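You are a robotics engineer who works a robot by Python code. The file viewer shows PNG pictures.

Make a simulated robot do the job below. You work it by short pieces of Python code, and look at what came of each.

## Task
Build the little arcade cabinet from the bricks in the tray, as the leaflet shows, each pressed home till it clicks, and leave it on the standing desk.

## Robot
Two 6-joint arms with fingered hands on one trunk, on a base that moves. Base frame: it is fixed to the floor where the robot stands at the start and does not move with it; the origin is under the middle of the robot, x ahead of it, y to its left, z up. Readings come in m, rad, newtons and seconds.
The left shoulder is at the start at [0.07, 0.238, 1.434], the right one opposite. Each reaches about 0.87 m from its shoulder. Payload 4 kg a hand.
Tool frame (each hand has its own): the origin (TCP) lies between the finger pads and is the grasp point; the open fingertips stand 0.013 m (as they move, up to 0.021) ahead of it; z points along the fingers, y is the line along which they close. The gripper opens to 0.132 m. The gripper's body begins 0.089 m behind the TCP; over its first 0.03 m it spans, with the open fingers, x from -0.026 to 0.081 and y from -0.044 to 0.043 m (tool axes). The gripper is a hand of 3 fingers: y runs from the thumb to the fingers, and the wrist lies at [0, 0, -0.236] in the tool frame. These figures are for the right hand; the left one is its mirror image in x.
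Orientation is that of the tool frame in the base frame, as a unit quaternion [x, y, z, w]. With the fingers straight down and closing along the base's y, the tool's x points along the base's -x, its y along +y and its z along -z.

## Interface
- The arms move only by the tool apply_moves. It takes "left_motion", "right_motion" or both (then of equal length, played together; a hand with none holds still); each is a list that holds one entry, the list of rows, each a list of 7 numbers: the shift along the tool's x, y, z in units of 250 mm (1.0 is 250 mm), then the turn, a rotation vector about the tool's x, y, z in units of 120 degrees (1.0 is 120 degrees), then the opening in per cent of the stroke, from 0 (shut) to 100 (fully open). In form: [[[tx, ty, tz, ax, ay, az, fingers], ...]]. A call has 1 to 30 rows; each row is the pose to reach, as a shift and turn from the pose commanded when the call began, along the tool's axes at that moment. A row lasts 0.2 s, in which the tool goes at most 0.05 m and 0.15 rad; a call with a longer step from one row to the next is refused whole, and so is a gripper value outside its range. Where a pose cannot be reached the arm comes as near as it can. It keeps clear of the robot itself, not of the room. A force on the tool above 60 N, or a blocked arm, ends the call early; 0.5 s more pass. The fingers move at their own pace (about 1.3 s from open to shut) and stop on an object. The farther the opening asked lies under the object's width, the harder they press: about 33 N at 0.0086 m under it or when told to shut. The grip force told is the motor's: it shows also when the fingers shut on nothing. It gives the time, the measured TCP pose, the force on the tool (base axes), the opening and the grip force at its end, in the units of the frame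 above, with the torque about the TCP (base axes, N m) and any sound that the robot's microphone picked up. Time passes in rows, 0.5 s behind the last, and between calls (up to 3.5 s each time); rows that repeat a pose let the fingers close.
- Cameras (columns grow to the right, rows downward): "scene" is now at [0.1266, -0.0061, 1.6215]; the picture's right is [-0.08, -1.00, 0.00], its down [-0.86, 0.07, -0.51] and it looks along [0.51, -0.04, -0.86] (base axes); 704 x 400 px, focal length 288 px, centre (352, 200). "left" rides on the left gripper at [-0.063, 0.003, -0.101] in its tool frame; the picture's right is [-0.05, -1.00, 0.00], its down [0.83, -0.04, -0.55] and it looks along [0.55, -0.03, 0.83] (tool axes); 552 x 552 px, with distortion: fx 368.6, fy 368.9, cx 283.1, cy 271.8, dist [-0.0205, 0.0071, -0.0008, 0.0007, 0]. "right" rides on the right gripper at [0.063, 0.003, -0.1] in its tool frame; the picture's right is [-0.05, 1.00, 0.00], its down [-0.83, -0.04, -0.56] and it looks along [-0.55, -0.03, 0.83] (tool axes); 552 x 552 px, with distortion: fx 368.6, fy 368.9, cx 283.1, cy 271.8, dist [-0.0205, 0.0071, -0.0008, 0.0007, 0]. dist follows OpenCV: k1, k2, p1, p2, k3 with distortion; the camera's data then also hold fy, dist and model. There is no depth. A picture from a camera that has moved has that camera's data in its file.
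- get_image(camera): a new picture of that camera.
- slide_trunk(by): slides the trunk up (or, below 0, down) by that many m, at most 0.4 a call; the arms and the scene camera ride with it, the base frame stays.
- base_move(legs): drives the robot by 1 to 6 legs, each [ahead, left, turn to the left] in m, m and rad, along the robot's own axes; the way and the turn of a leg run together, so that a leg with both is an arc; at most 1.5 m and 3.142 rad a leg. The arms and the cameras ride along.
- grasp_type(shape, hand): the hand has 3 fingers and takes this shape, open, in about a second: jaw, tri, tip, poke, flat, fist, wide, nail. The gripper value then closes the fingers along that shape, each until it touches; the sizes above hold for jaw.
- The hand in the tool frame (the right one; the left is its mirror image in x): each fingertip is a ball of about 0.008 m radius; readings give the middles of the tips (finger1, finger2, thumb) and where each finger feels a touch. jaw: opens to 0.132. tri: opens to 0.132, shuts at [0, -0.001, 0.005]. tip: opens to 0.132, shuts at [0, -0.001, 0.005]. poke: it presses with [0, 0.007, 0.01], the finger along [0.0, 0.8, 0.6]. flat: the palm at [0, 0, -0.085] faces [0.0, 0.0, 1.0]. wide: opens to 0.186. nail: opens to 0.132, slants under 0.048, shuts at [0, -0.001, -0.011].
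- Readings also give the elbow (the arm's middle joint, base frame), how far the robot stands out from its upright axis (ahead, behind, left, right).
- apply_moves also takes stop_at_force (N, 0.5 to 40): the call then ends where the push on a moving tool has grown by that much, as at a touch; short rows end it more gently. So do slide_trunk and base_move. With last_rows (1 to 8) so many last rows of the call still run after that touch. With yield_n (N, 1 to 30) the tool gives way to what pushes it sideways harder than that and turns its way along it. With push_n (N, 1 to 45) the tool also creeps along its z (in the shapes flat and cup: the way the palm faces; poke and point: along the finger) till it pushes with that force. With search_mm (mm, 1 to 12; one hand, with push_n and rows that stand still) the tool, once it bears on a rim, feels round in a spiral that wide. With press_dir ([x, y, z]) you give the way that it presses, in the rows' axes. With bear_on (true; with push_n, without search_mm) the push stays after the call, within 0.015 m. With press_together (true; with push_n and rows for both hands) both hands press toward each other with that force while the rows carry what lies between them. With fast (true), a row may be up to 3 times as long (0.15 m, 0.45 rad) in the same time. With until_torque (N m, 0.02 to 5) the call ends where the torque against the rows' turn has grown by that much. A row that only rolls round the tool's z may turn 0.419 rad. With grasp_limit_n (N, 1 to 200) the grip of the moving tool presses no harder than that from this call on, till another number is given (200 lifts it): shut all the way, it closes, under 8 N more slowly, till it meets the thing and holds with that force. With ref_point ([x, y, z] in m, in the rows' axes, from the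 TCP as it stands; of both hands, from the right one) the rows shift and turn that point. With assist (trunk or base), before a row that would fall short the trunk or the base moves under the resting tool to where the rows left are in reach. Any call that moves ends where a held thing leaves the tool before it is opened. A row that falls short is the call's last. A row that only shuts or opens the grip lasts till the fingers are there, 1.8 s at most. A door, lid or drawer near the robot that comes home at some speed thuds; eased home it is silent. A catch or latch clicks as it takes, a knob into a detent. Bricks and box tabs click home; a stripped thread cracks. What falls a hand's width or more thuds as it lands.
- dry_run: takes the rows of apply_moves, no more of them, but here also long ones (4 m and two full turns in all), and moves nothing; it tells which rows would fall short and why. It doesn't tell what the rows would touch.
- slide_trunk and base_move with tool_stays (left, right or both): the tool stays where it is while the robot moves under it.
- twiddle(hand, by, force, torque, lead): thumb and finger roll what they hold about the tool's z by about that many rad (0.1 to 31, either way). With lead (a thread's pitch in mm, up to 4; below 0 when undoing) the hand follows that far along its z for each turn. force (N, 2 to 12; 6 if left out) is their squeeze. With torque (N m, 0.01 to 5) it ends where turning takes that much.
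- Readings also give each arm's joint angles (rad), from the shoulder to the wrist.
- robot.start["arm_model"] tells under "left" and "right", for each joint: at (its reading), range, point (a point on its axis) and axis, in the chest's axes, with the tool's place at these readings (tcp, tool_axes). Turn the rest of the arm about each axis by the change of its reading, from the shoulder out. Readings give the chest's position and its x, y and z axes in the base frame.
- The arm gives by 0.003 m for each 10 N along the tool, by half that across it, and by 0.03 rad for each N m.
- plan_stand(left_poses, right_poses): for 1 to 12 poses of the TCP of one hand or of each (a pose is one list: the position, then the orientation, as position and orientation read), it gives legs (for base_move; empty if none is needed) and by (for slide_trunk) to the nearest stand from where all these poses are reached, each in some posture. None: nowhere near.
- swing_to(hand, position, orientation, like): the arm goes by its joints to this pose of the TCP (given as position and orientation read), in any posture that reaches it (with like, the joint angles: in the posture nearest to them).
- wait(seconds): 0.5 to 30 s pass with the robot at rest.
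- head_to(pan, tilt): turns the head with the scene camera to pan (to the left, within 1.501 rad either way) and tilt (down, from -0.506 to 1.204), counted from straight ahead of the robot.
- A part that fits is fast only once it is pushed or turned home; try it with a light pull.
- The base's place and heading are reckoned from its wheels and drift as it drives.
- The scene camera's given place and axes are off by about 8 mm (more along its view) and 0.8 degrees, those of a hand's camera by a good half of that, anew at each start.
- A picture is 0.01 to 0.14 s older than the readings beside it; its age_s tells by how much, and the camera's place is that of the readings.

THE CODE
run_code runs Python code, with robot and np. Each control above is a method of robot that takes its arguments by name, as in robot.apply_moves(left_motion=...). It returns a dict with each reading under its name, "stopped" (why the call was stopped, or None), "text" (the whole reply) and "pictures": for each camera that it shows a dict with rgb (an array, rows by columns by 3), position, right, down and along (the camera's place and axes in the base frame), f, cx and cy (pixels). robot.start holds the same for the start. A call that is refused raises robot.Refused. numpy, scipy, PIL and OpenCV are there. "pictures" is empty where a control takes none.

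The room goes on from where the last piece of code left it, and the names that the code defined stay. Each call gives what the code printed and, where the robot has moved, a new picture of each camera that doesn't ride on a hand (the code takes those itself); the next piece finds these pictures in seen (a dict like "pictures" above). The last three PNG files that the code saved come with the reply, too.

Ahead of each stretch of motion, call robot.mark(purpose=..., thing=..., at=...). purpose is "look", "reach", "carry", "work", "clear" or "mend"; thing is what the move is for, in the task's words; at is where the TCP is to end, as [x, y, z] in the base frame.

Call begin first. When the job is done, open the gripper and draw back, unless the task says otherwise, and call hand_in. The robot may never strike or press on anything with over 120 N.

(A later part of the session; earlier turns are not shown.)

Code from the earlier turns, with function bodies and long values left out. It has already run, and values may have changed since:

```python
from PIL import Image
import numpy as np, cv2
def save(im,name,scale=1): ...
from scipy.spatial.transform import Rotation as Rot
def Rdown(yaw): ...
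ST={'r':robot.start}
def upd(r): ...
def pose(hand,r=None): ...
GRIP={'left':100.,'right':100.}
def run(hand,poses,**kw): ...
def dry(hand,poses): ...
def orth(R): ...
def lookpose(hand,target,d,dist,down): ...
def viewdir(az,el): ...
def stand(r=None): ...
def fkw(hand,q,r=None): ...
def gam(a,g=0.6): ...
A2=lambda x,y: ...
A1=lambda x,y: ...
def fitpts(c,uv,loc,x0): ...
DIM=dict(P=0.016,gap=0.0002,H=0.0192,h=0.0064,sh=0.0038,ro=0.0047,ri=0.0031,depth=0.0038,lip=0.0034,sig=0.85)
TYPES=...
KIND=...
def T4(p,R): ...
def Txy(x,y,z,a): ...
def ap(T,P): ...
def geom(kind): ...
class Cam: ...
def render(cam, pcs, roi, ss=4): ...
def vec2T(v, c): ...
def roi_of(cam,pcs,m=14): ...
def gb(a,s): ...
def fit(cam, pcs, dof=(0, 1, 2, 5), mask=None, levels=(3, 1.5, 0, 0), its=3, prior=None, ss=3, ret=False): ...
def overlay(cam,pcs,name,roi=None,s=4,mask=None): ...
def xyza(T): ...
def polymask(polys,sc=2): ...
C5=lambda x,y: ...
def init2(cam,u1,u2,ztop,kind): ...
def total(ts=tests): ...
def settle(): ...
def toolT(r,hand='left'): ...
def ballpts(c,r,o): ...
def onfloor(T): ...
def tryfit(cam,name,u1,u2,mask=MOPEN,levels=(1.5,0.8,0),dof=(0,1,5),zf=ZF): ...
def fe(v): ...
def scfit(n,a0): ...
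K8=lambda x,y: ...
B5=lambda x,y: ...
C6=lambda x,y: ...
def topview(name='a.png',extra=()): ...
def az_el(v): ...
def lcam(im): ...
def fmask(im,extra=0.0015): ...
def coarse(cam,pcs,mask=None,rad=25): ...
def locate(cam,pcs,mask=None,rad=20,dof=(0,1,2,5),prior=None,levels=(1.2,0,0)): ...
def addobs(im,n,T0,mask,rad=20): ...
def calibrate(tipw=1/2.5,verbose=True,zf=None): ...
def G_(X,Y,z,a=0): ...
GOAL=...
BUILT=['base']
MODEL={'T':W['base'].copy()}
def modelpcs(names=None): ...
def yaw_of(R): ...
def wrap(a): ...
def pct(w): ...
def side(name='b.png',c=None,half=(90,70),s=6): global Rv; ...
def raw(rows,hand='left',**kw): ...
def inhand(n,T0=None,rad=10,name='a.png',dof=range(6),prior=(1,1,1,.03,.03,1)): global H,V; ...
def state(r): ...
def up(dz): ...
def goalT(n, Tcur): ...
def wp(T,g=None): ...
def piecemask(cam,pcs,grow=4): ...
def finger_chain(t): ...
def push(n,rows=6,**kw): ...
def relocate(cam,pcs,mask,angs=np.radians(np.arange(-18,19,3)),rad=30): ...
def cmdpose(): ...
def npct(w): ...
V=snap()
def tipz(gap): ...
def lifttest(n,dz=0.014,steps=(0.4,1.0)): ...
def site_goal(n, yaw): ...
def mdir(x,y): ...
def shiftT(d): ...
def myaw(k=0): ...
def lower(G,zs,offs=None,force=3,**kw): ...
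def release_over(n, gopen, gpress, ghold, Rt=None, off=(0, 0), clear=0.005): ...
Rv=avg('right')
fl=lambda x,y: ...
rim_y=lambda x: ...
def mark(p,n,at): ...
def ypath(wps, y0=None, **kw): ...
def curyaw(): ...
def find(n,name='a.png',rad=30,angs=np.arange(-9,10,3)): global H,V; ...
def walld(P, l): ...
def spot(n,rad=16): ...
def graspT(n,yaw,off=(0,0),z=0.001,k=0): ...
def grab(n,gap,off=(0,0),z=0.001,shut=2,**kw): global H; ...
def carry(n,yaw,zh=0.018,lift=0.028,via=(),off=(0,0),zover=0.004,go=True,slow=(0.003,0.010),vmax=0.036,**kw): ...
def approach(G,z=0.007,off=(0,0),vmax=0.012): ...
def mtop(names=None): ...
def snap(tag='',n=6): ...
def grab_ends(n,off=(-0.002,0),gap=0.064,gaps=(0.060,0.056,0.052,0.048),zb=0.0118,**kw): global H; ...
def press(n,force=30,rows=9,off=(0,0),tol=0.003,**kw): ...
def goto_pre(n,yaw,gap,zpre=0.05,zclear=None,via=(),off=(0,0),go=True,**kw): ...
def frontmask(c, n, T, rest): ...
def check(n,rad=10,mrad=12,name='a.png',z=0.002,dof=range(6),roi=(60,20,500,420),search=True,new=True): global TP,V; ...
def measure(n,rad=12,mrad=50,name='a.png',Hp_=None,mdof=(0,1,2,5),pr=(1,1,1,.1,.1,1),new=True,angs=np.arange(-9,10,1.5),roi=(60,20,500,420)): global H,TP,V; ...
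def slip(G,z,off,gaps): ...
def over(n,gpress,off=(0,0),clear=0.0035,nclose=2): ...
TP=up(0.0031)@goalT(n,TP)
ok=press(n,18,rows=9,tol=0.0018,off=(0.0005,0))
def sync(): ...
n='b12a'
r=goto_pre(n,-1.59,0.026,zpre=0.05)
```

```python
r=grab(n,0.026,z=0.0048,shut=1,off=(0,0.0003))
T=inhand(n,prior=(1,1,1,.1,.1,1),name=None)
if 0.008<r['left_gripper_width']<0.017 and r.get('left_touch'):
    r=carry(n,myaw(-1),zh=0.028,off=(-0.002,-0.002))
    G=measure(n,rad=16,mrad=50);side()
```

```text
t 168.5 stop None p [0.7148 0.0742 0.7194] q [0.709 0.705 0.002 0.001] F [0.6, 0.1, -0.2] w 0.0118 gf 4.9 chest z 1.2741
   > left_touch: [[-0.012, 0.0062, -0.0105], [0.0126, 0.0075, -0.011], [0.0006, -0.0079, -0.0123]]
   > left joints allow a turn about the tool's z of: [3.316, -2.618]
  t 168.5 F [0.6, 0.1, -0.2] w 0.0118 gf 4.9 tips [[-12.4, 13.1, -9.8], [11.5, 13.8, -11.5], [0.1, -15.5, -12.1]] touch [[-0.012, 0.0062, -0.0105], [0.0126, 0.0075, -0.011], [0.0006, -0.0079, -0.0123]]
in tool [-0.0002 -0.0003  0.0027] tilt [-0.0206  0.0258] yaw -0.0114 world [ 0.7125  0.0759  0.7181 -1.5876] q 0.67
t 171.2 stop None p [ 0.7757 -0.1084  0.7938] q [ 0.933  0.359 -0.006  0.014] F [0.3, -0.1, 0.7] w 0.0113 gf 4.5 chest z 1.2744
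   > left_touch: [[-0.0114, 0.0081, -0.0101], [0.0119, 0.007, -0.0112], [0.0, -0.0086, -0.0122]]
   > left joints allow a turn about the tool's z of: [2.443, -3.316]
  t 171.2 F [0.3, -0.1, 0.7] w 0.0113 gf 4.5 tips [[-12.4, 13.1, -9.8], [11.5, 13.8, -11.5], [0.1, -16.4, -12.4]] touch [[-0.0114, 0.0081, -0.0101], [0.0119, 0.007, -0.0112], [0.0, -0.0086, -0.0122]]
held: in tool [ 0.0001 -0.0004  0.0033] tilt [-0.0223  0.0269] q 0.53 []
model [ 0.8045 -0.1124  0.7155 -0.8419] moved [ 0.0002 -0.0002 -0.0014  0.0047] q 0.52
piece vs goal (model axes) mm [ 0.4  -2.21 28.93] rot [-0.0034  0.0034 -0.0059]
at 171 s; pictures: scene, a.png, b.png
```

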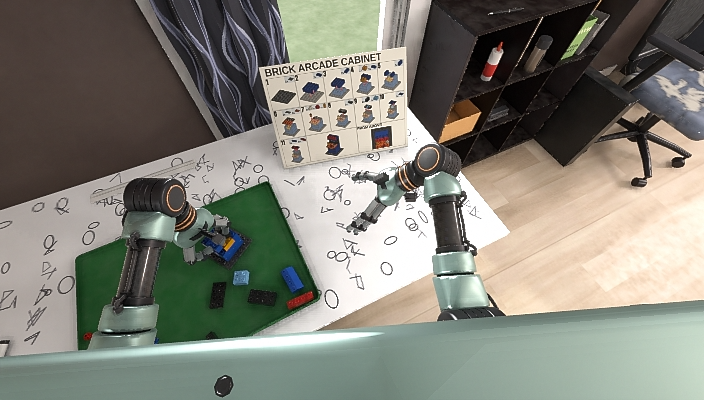

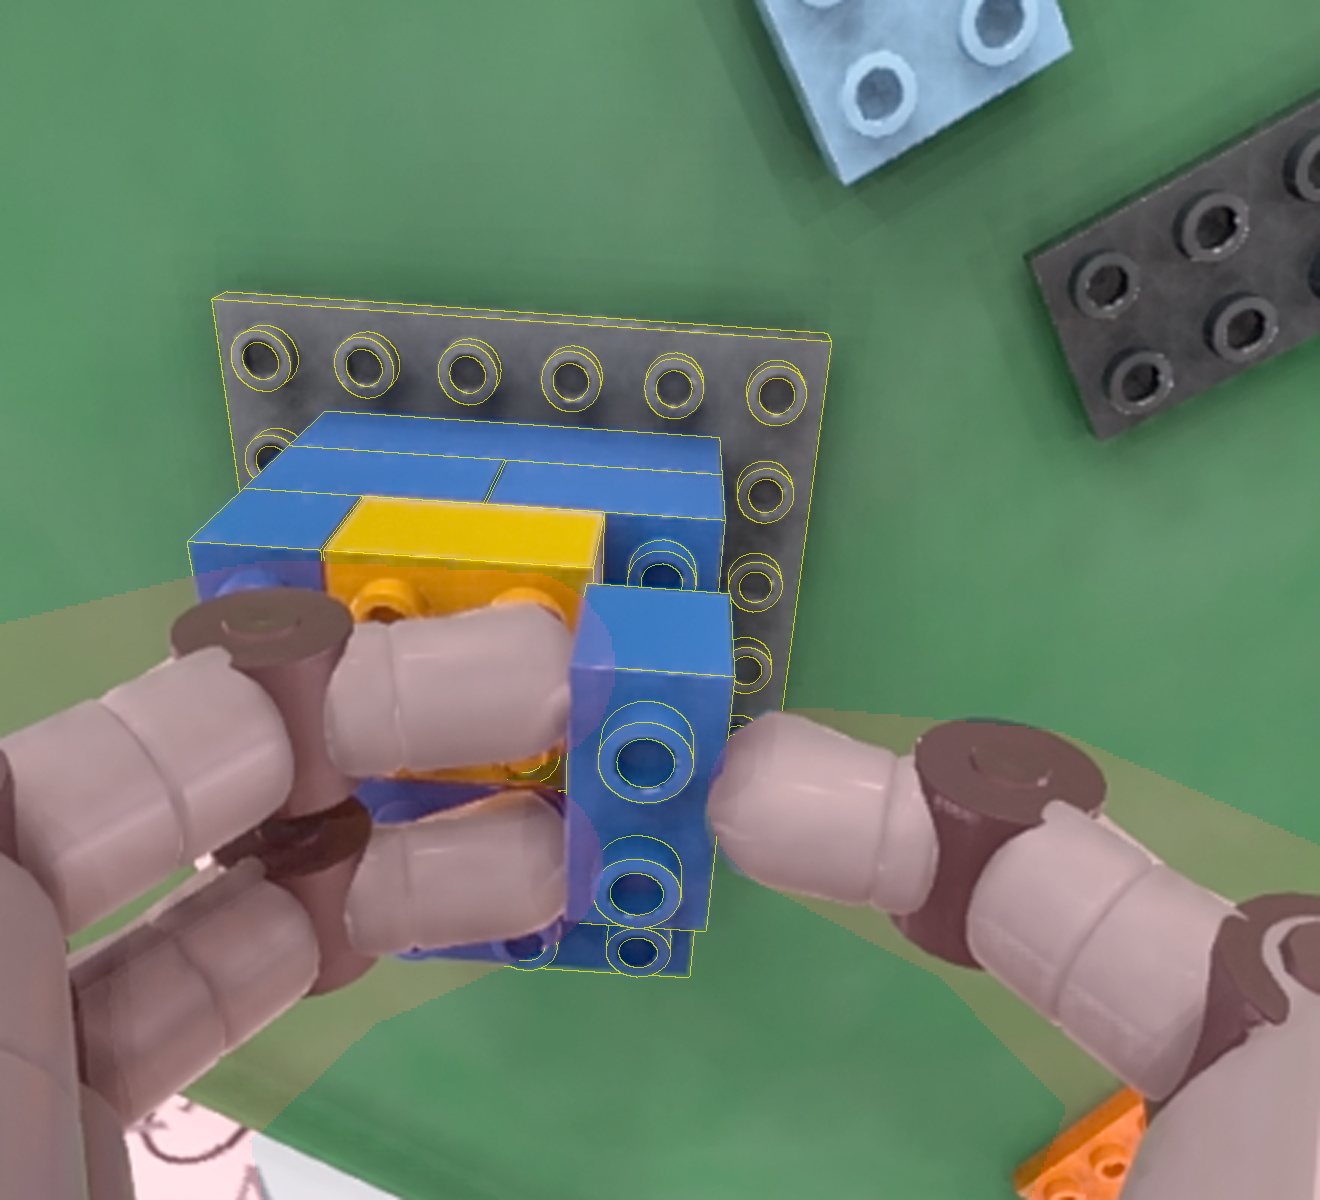

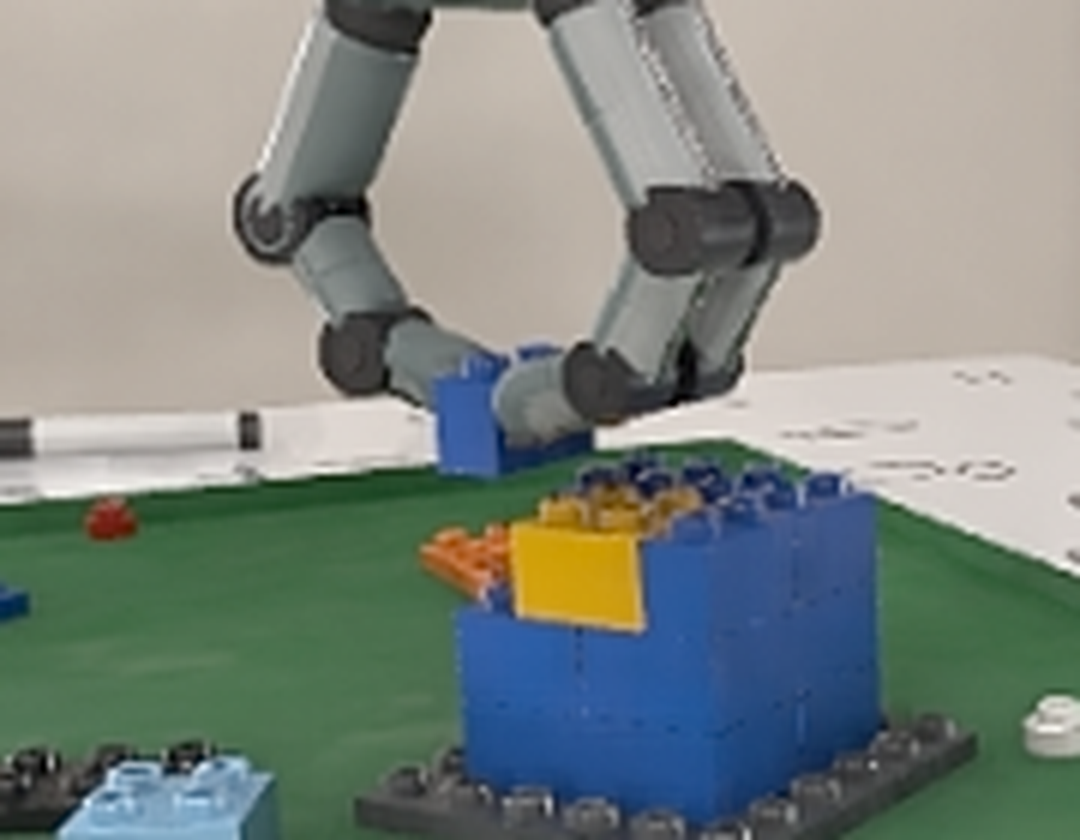

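```python
r=lower(G,[0.026,0.0225,0.020,0.0183],offs=[(-0.0012,-0.001),(-0.0012,-0.001),(-0.0011,-0.0008),(-0.001,-0.0007)],force=2)
G=measure(n,mrad=12,angs=[-1.5,0,1.5],roi=(60,120,380,380));side(half=(60,45),s=9)
```

```text
t 172.3 stop None p [ 0.7754 -0.105   0.781 ] q [ 0.933  0.36  -0.006  0.014] F [0.3, 0.2, 0.3] w 0.0113 gf 5.1 chest z 1.2744
   > left_touch: [[-0.0115, 0.0069, -0.0097], [0.0121, 0.0074, -0.0111], [-0.0011, -0.0086, -0.0123]]
   > left joints allow a turn about the tool's z of: [2.443, -3.316]
  t 172.3 F [0.3, 0.2, 0.3] w 0.0113 gf 5.1 tips [[-12.4, 13.1, -9.8], [11.5, 13.8, -11.5], [0.1, -16.4, -12.4]] touch [[-0.0115, 0.0069, -0.0097], [0.0121, 0.0074, -0.0111], [-0.0011, -0.0086, -0.0123]]
held: in tool [ 0.0001 -0.0005  0.0034] tilt [-0.0218  0.0268] q 0.58 []
model [ 0.8054 -0.1125  0.7173 -0.8437] moved [ 0.0008 -0.0001  0.0018 -0.0018] q 0.53
piece vs goal (model axes) mm [-2.3   0.62 16.8 ] rot [-0.0023  0.0036 -0.0011]
at 172 s; pictures: scene, a.png, b.png
```

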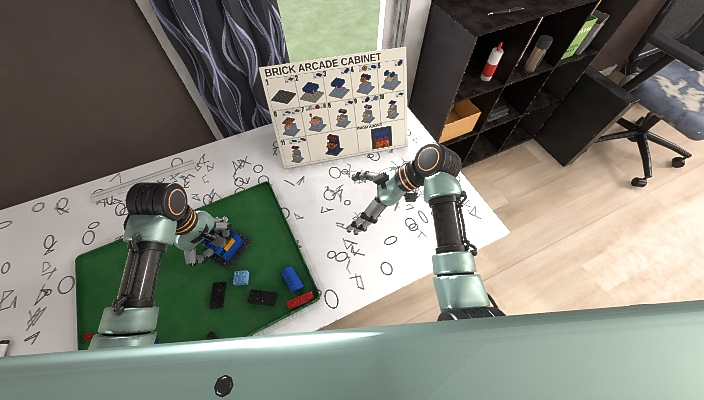

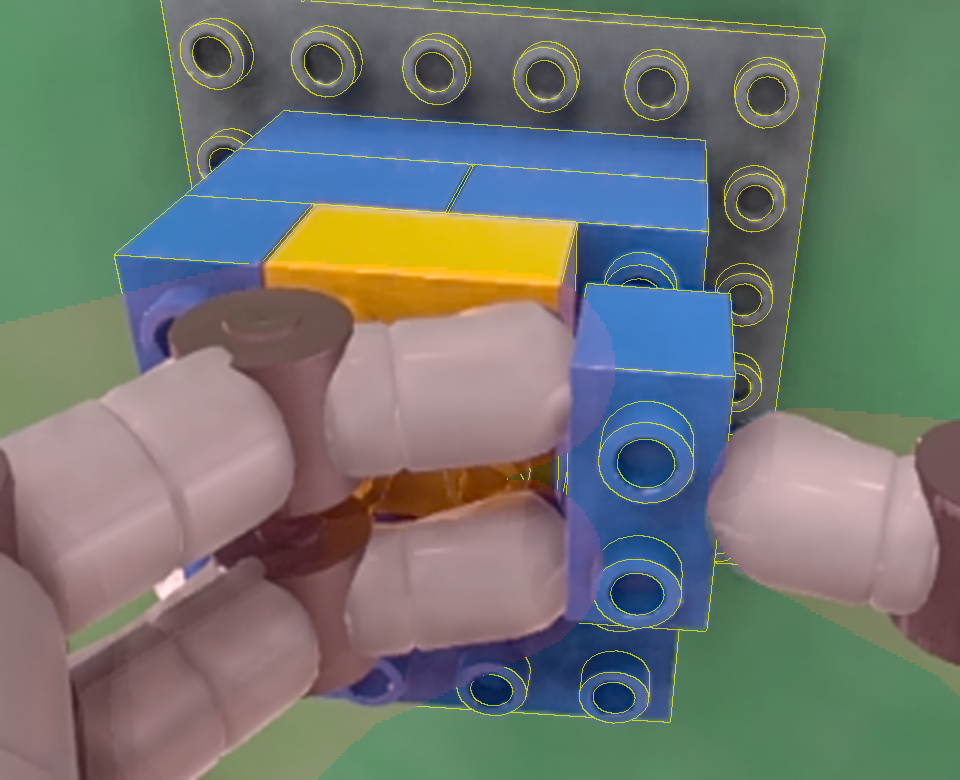

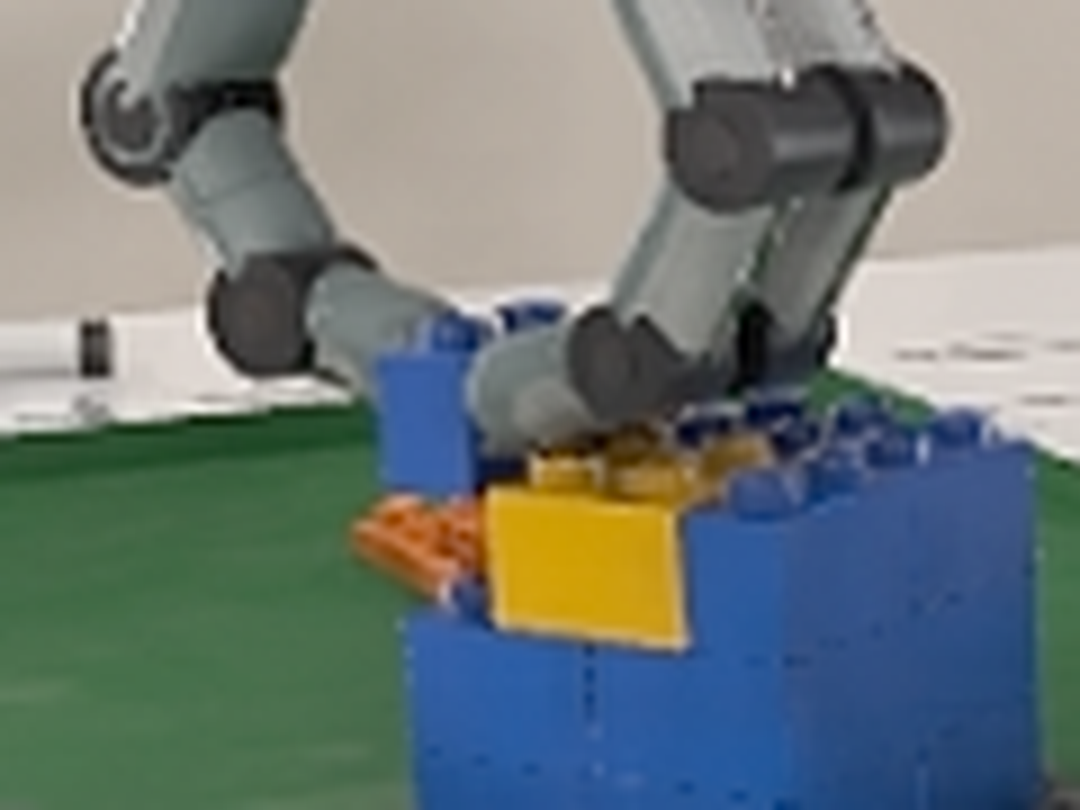

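```python
r=lower(G,[0.0176,0.0178],offs=[(-0.0012,0.0003),(-0.0001,0.0002)],force=2)
G=measure(n,mrad=0,roi=(60,120,380,380));side(half=(60,45),s=9)
```

```text
t 173.0 stop None p [ 0.778  -0.1073  0.7826] q [ 0.931  0.364 -0.003  0.018] F [0.2, -0.5, 0.1] w 0.0113 gf 4.8 chest z 1.2744
   > left_touch: [[-0.0108, 0.0064, -0.0116], [0.0116, 0.0071, -0.0112], [0.0001, -0.0087, -0.012]]
   > left joints allow a turn about the tool's z of: [2.443, -3.316]
  t 173.0 F [0.2, -0.5, 0.1] w 0.0113 gf 4.8 tips [[-12.3, 13.4, -11.0], [11.9, 13.2, -11.5], [0.1, -16.4, -12.4]] touch [[-0.0108, 0.0064, -0.0116], [0.0116, 0.0071, -0.0112], [0.0001, -0.0087, -0.012]]
held: in tool [ 0.     -0.0006  0.0034] tilt [-0.013   0.0096] q 0.56 []
model [ 0.8046 -0.1114  0.7169 -0.8439] moved [-0.0007  0.001  -0.0005 -0.0003] q 0.5
piece vs goal (model axes) mm [ 0.49  0.38 18.3 ] rot [-0.0087 -0.0207 -0.0028]
at 173 s; pictures: scene, a.png, b.png
```

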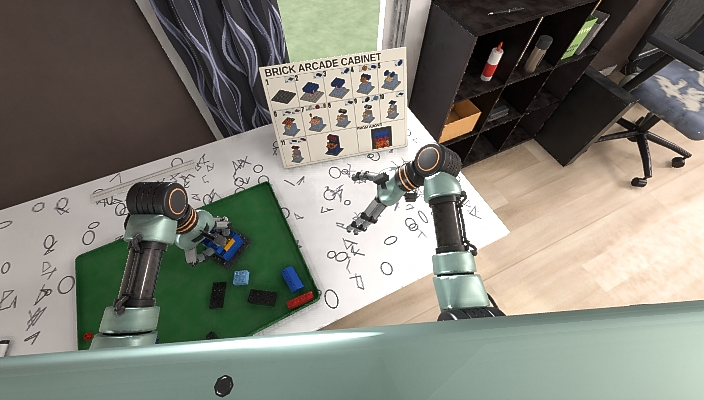

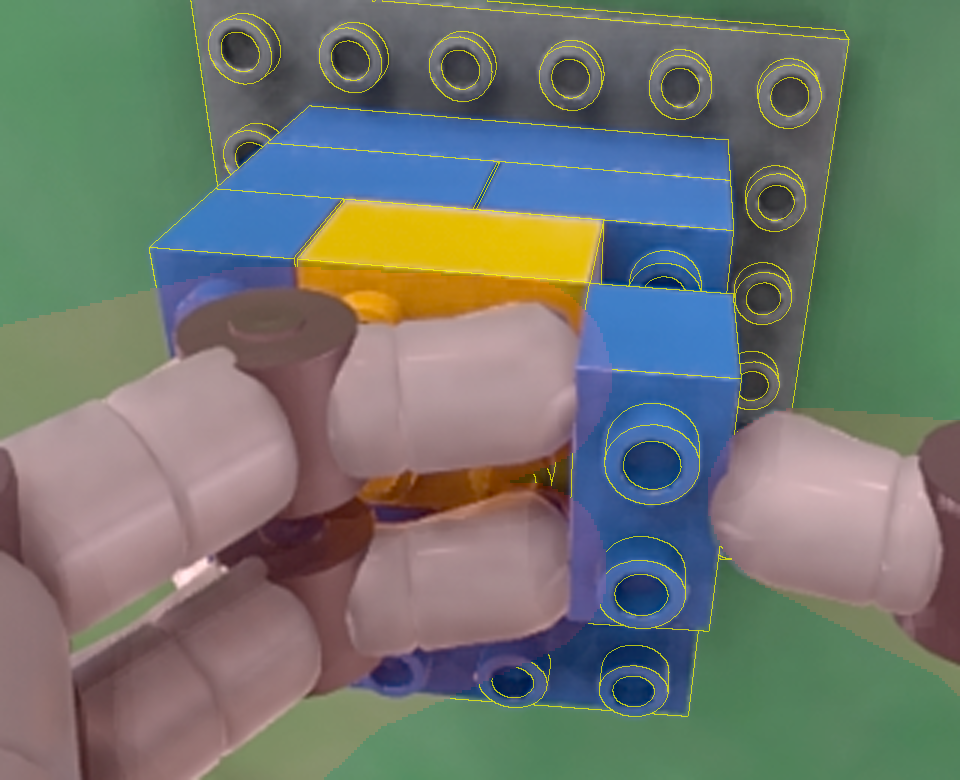

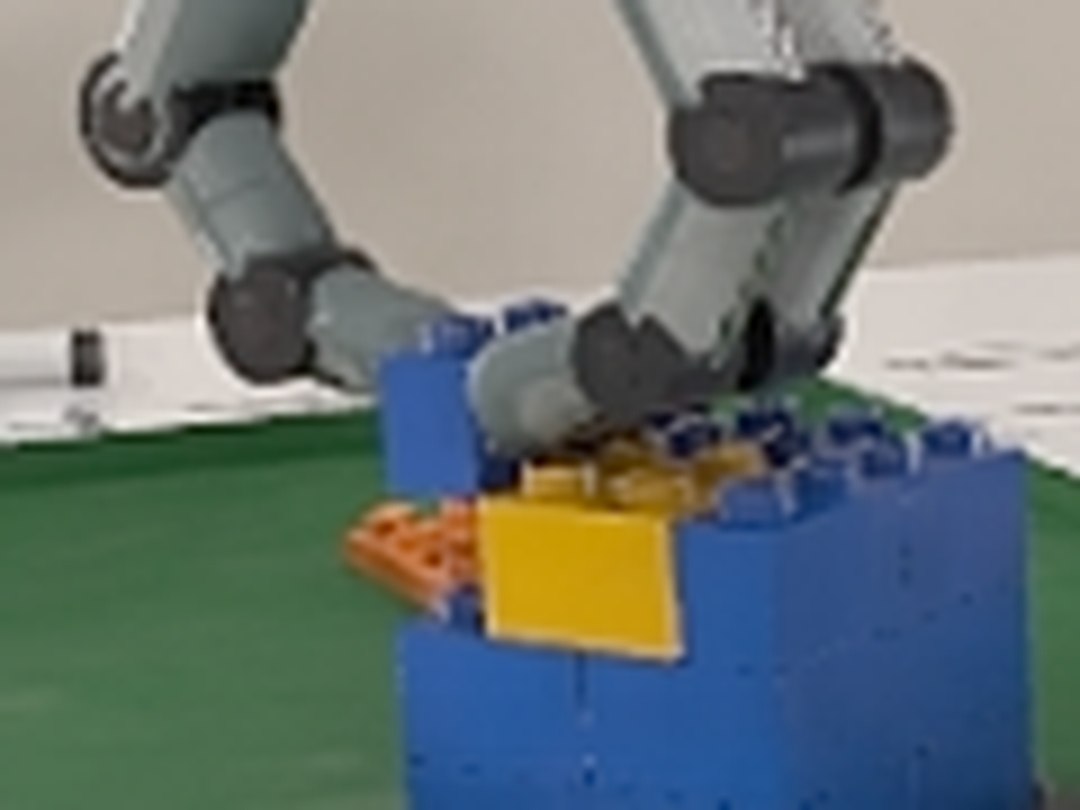

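```python
def nudge(dm,rows=1,**kw):
    p0,R0_=pose('left');d=mdir(dm[0],dm[1])+np.array([0,0,dm[2]])
    r=run('left',[(p0+d*(i+1)/rows,R0_,GRIP['left']) for i in range(rows)],**kw);state(r);return r
def offg(n):
    E=np.linalg.inv(MODEL['T'])@TP;Gm=np.linalg.inv(MODEL['T'])@goalT(n,TP);return (E[:3,3]-Gm[:3,3])*1000
def letgo(gaps):
    p0,R0_=pose('left');r=run('left',[(p0,R0_,pct(w)) for w in gaps]);state(r);return r
nudge((-0.0005,-0.0001,-0.0008))
G=measure(n,mrad=0,name=None);o=offg(n)
if -0.9<o[0]<0.3 and -0.6<o[1]<0.7 and o[2]<18.1:
    letgo((0.0122,0.0153,0.0153,0.0184))
    TP=up(0.003)@G
    e=check(n,z=0.003,roi=(60,120,380,380))
side(half=(60,45),s=9)
```

```text
t 173.5 stop None p [ 0.7763 -0.1065  0.7816] q [ 0.931  0.364 -0.003  0.018] F [0.0, -0.7, 1.3] w 0.0113 gf 5.0 chest z 1.2744
   > left_touch: [[-0.011, 0.0056, -0.0117], [0.012, 0.0075, -0.0098], [-0.0003, -0.0087, -0.0121]]
   > left joints allow a turn about the tool's z of: [2.443, -3.316]
  t 173.5 F [0.0, -0.7, 1.3] w 0.0113 gf 5.0 tips [[-12.3, 13.4, -11.0], [11.9, 13.2, -11.5], [0.1, -16.4, -12.4]] touch [[-0.011, 0.0056, -0.0117], [0.012, 0.0075, -0.0098], [-0.0003, -0.0087, -0.0121]]
held: in tool [ 0.     -0.0006  0.0033] tilt [-0.0151  0.012 ] q 0.56 []
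model [ 0.8043 -0.1111  0.7174 -0.8409] moved [-0.0003  0.0004  0.0005  0.0031] q 0.54
piece vs goal (model axes) mm [-0.79  0.23 16.1 ] rot [-0.0051 -0.0199 -0.0028]
t 174.7 stop None p [ 0.7763 -0.1064  0.7818] q [ 0.931  0.364 -0.003  0.018] F [1.2, 0.2, 0.3] w 0.017 gf 0.2 chest z 1.2744
   > left_mean force: [-0.2, -0.11, 0.34]
   > right_mean force: [-0.02, 0.01, 0.23]
   > left joints allow a turn about the tool's z of: [2.443, -3.316]
  t 174.7 F [1.2, 0.2, 0.3] w 0.017 gf 0.2 tips [[-12.5, 16.6, -10.7], [12.7, 17.1, -10.8], [0.3, -18.0, -12.0]] touch None
model [ 0.8044 -0.1111  0.7173 -0.8416] q 0.51 | off goal (model axes) mm [-4.04 -1.85 -2.18] rot [-0.0362 -0.0204 -0.0073] q 0.04 []
at 175 s; pictures: scene, a.png, b.png
```

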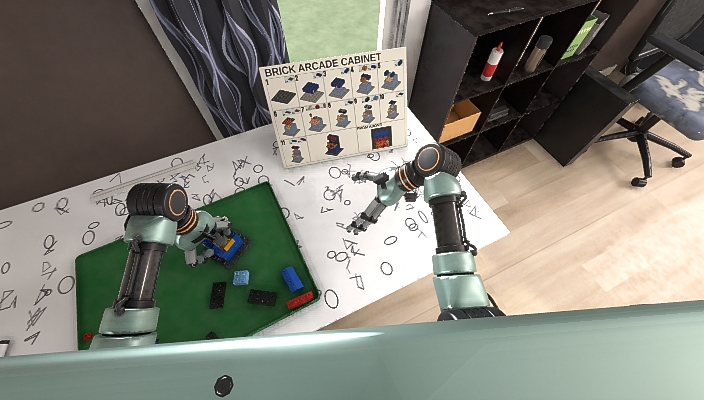

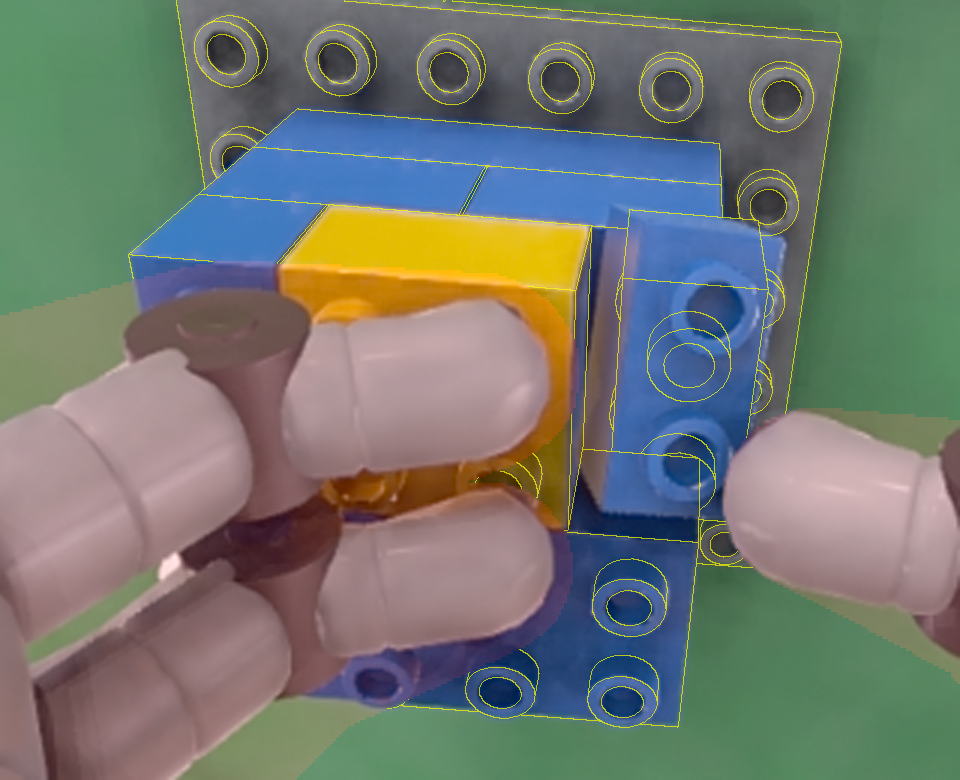

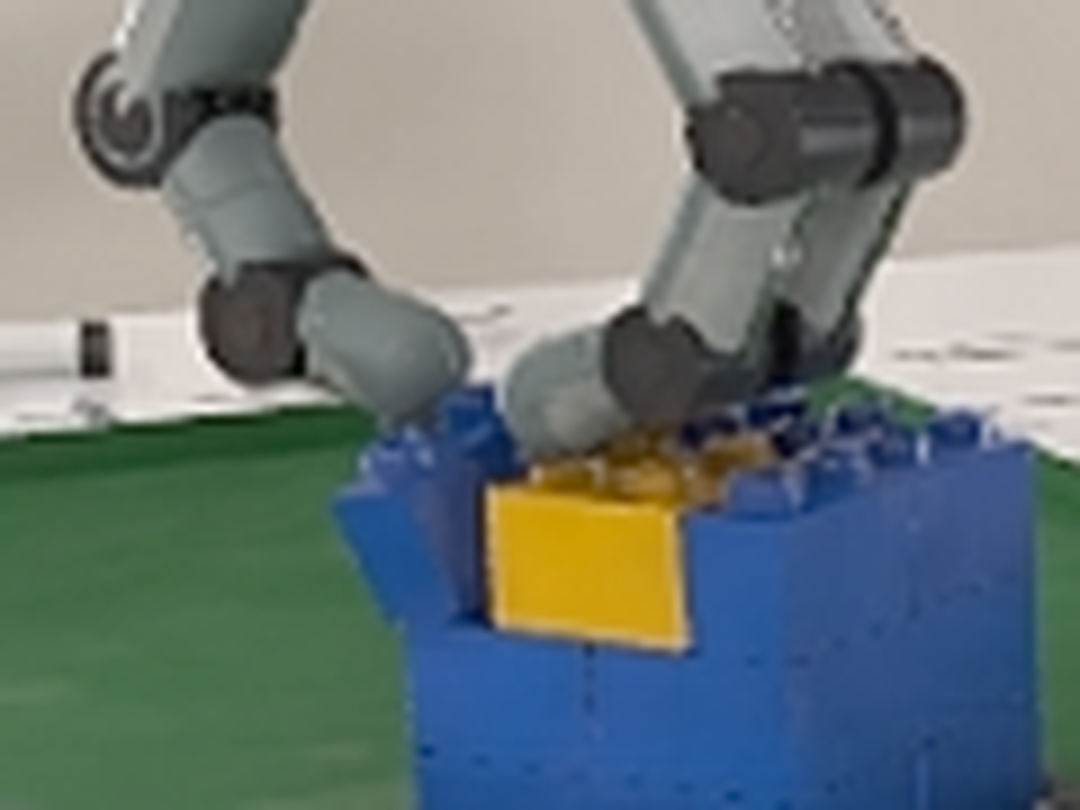

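```python
V1=V
V=snap('askew');c=lcam(V)
a=np.concatenate([gam(V1['rgb'][150:330,200:360],0.7),gam(V['rgb'][150:330,200:360],0.7)],1);save(a,'a.png',4)
side(half=(45,35),s=12,c=(MODEL['T']@GOAL[n])[:3,3]+[0,0,0.012])
print(np.abs(V['rgb'].astype(float)-V1['rgb']).mean())
```

```text
0.6118123380942379
at 175 s; pictures: a.png, b.png
```

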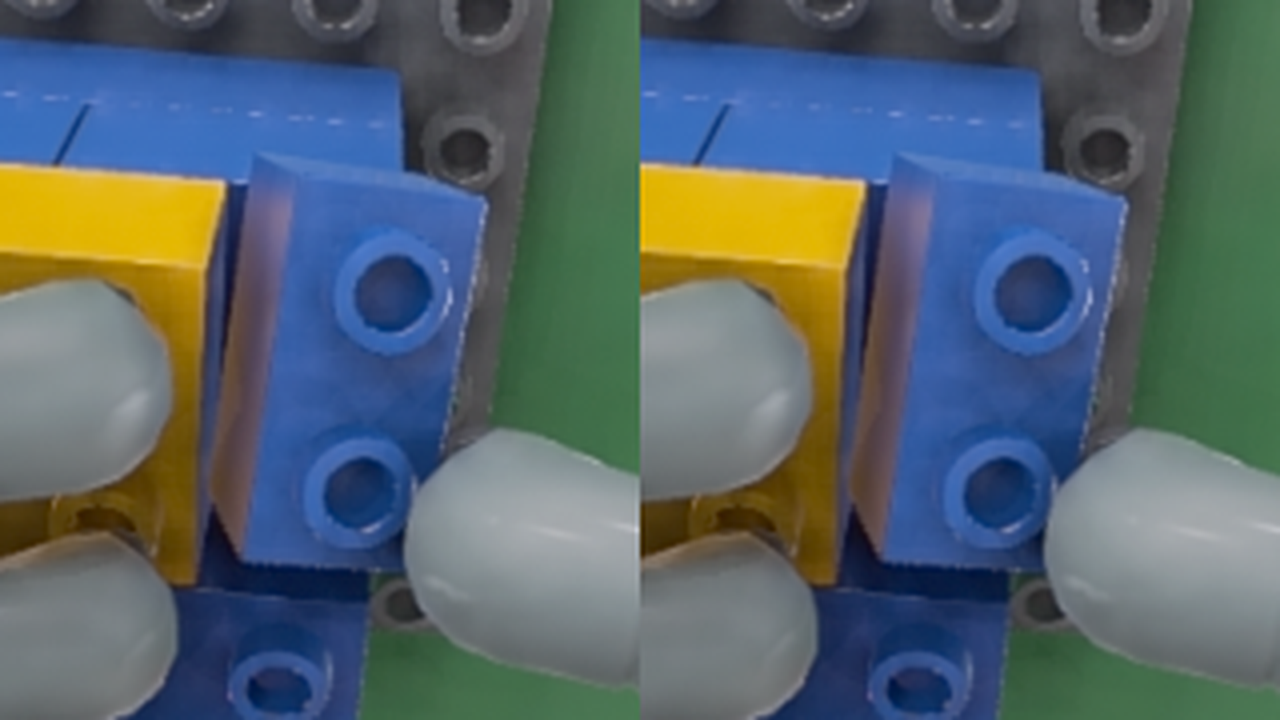

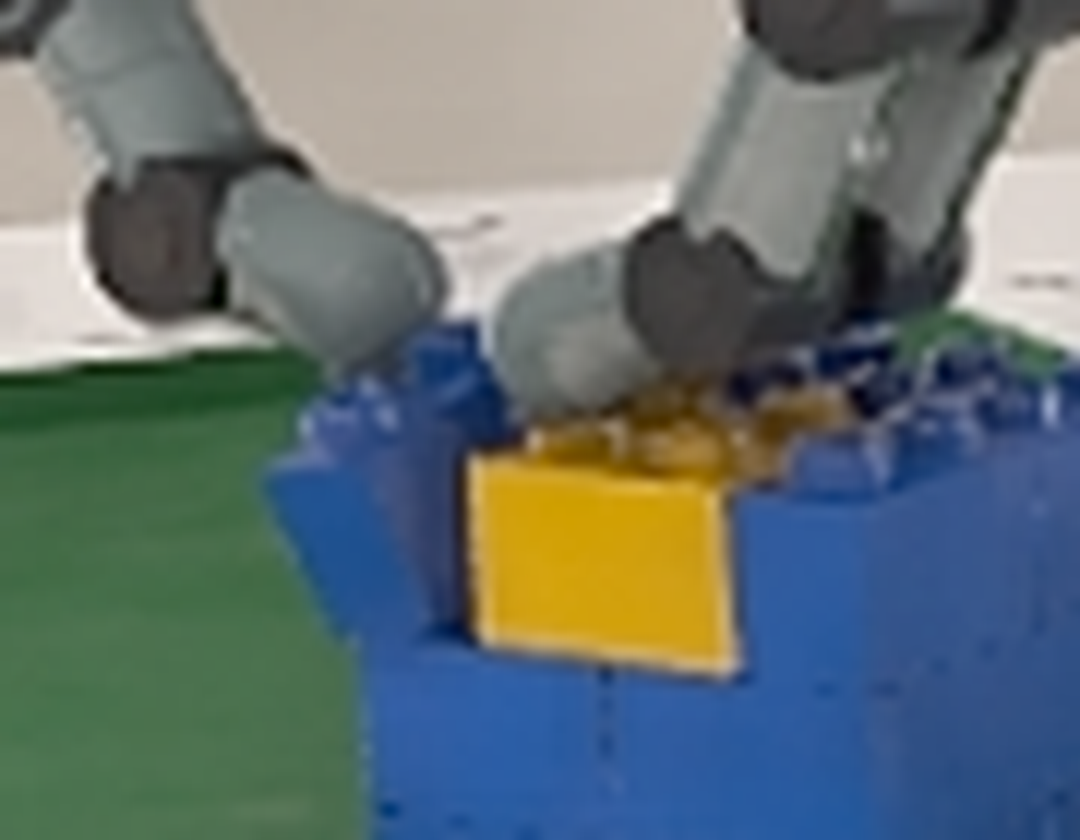

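```python
from scipy.optimize import least_squares
Gm=GOAL[n];M=MODEL['T']
# points in model-aligned piece axes (X right, Y back), origin bottom centre
a_,b_,h_=0.0078,0.0158,0.0192
Pp=np.array([(a_,-b_,h_),(-a_,-b_,h_),(a_,b_,h_),(a_,-b_,0),(a_,b_,0),(0,-0.008,h_+0.004),(0,0.008,h_+0.004)])
U=(np.array([(297,178),(487,200),(243,562),(257,153),(212,495),(392,293),(358,494)])+0.5)/4-0.5+[200,150]
def Tof(x): return M@T4(Gm[:3,3]+x[:3],Rot.from_rotvec(x[3:]).as_matrix())
s=least_squares(lambda x:(c.proj(ap(Tof(x),Pp))-U).ravel(),np.array([0,0,0.004,0,0,0.]),x_scale=[.001]*3+[.05]*3)
print(s.x,np.abs(s.fun).max())
T0=Tof(s.x)@Txy(0,0,0,np.pi/2)
f=fit(c,[('b12',T0)],dof=range(6),mask=fmask(V),levels=(1,0,0),prior=[.002,.002,.002,.1,.1,.1]);TP=f['T'];print(f['q'])
E=np.linalg.inv(M)@TP@Txy(0,0,0,-np.pi/2)
print('origin',(E[:3,3]-Gm[:3,3])*1000,'rot',Rot.from_matrix(E[:3,:3]).as_rotvec())
for nm,p in dict(fi=(a_,-b_),fo=(-a_,-b_),ri=(a_,b_),ro=(-a_,b_)).items():
    print(nm,np.round((ap(E,[*p,0])-[0,0,Gm[2,3]])*1000,1),np.round((ap(E,[*p,h_])-[0,0,Gm[2,3]])*1000,1))
print('com',np.round((ap(E,[0,0,0.0105])-[0,0,Gm[2,3]])*1000,1))
Tm=np.linalg.inv(M)@V['tool']
print('tips',np.round((ap(Tm,np.array(ST['r']['left_fingertips']))-[0,0,Gm[2,3]])*1000,1))
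overlay(c,[('b12',TP)],'a.png',roi=(180,130,380,330),s=5)
cr=Cam(Rv);u=cr.proj(TP[:3,3])[0].astype(int)
im=overlay(cr,modelpcs()+[('b12',TP)],None,roi=(u[0]-70,u[1]-40,u[0]+40,u[1]+50),s=10);Image.fromarray(im[::-1,::-1]).save('b.png')
```

```text
[-0.001  -0.003   0.0047  0.2867 -0.2054 -0.0973] 0.8304308533155336
0.32931167
origin [-0.6645 -3.0423  6.2876] rot [ 0.3383 -0.2136 -0.1239]
fi [-18.4 -35.    2.3] [-22.8 -41.1  20. ]
fo [-33.6 -32.6  -0.6] [-37.9 -38.7  17.1]
ri [-15.8  -5.5  13.1] [-20.1 -11.5  30.8]
ro [-30.9  -3.   10.2] [-35.3  -9.1  27.9]
com [-27.1 -22.4  16. ]
tips [[ -7.9 -27.7  31.2]
 [ -7.9  -2.5  30.8]
 [-42.8 -15.5  31.1]]
at 175 s; pictures: a.png, b.png
```

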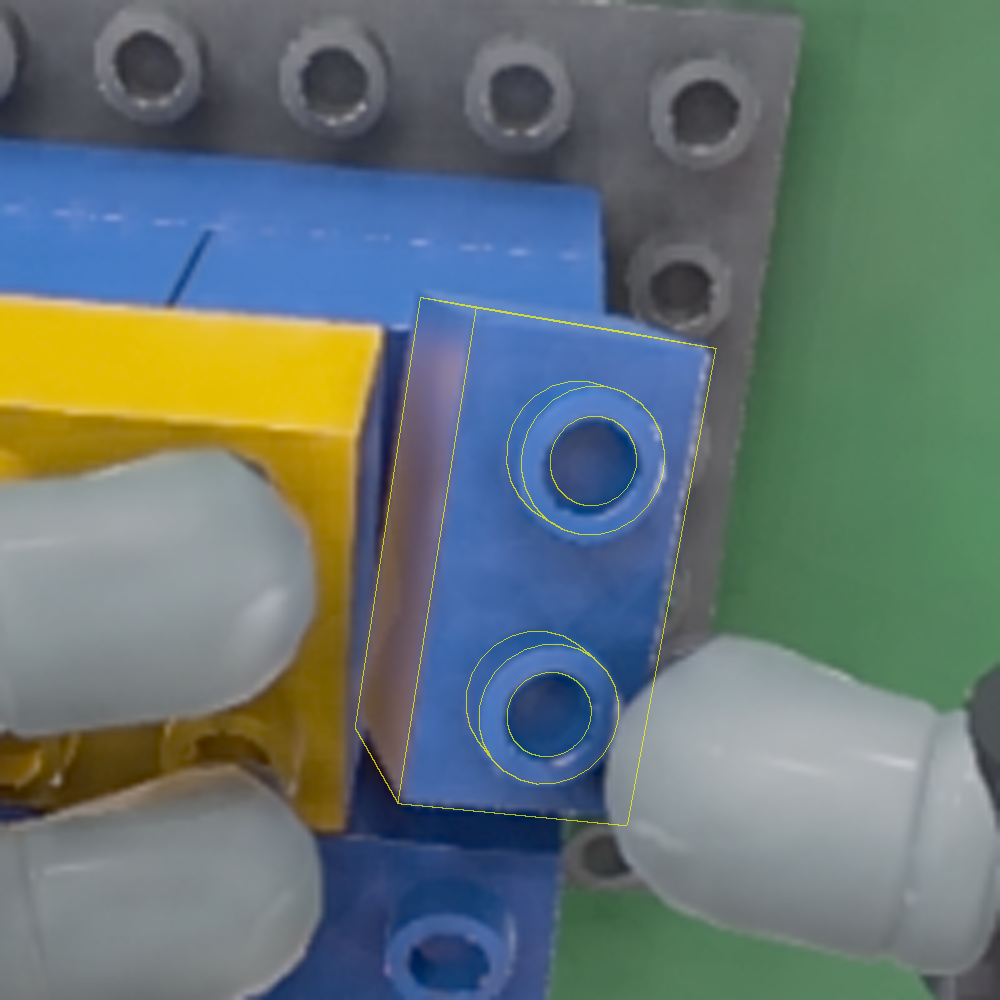

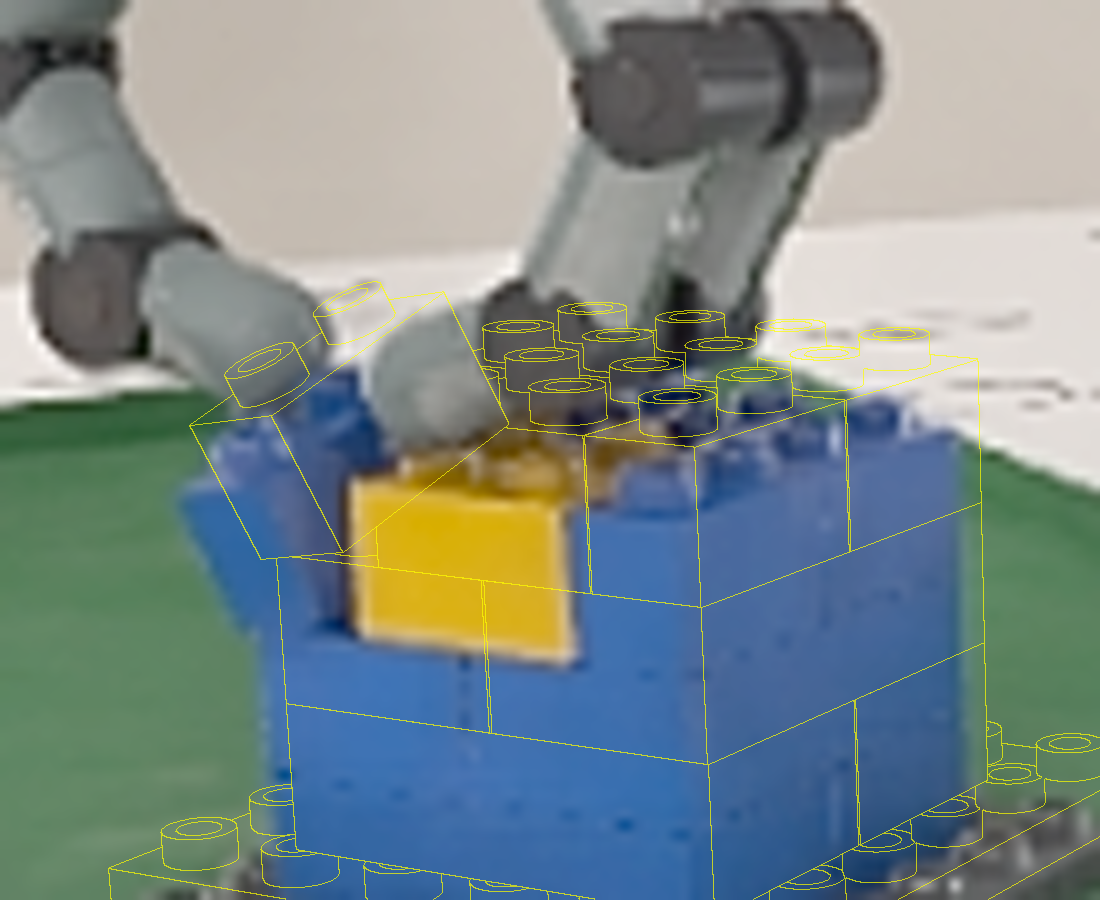

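```python
mark('mend',n,pose('left')[0])
letgo((0.015,0.0118))
V=snap('askew2');c=lcam(V)
save(gam(V['rgb'][130:350,160:400],0.7),'a.png',4)
side(half=(45,35),s=12,c=(MODEL['T']@GOAL[n])[:3,3]+[0,0,0.012])
```

```text
t 175.8 stop None p [ 0.7763 -0.1065  0.7818] q [ 0.931  0.364 -0.003  0.018] F [0.3, 0.1, -0.2] w 0.0129 gf 0.1 chest z 1.2744
   > left_mean force: [-0.12, 0.23, -0.2]
   > right_mean force: [0.04, -0.1, 0.09]
   > left joints allow a turn about the tool's z of: [2.443, -3.316]
  t 175.8 F [0.3, 0.1, -0.2] w 0.0129 gf 0.1 tips [[-12.2, 13.8, -11.3], [12.6, 14.6, -11.2], [-0.6, -15.0, -12.3]] touch None
at 176 s; pictures: scene, a.png, b.png
```

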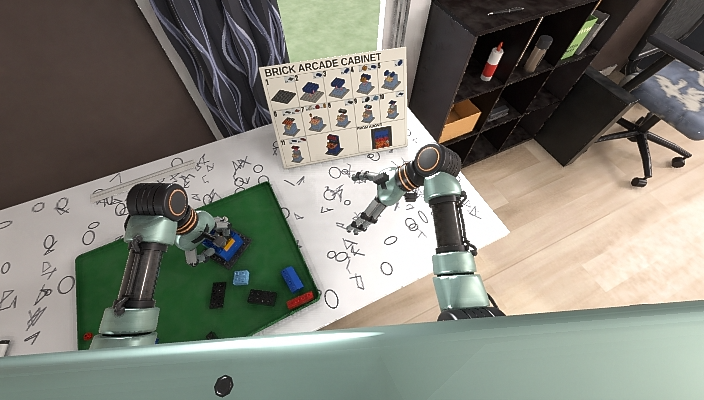

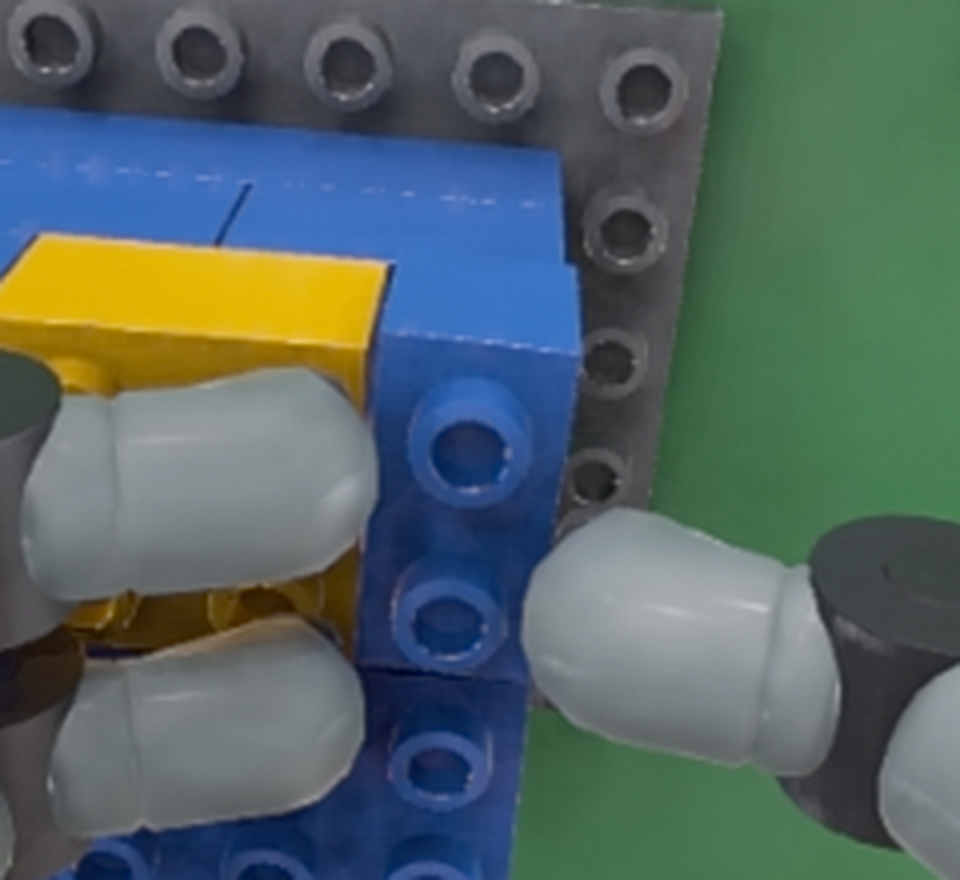

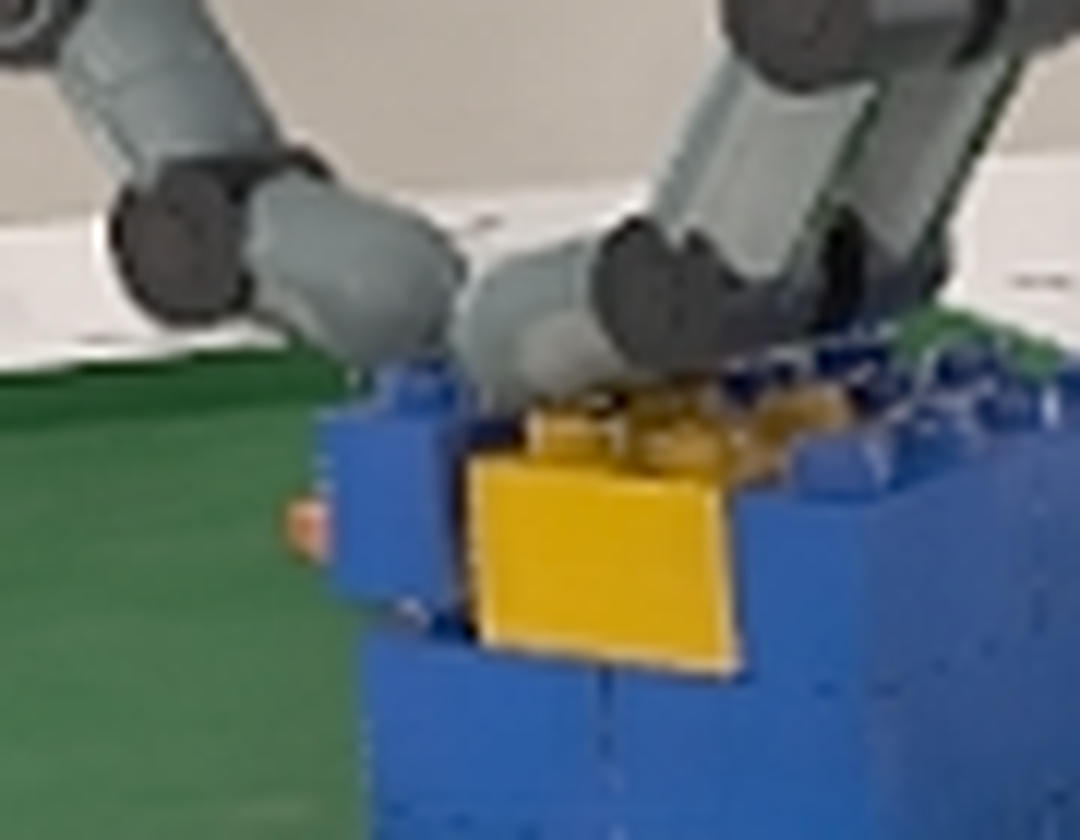

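```python
TP=shiftT(mdir(-0.0007,-0.0025))@up(0.004)@goalT(n,TP)
c=lcam(V);mk=fmask(V)
g=locate(c,modelpcs(),mk&piecemask(c,[('b12',TP)],6),6,prior=[.003,.003,.0015,1,1,.03],levels=(2,1.2,0,0));MODEL['T']=g['D']@MODEL['T'];print(xyza(MODEL['T']),g['q'])
f=locate(c,[('b12',g['D']@TP)],mk,10,dof=range(6),prior=[.003,.003,.001,.03,.03,.05]);TP=f['T']
E=np.linalg.inv(MODEL['T'])@TP;Gm=np.linalg.inv(MODEL['T'])@goalT(n,TP);print(offg(n),Rot.from_matrix(E[:3,:3]@Gm[:3,:3].T).as_rotvec(),f['q'])
overlay(c,modelpcs()+[('b12',TP)],'a.png',roi=(160,130,400,350),s=4,mask=mk)
Tm=np.linalg.inv(MODEL['T'])@V['tool']
print('tips',np.round((ap(Tm,np.array(ST['r']['left_fingertips']))-[0,0,Gm[2,3]])*1000,1))
```

```text
[ 0.8043 -0.1111  0.7174 -0.8402] 0.53393924
[-0.2785 -2.4385  3.5655] [ 0.0097  0.0072 -0.0443] 0.25385344
tips [[-10.7 -27.4  31.6]
 [-10.3  -2.6  31. ]
 [-39.7 -16.3  31.4]]
at 176 s; pictures: a.png
```

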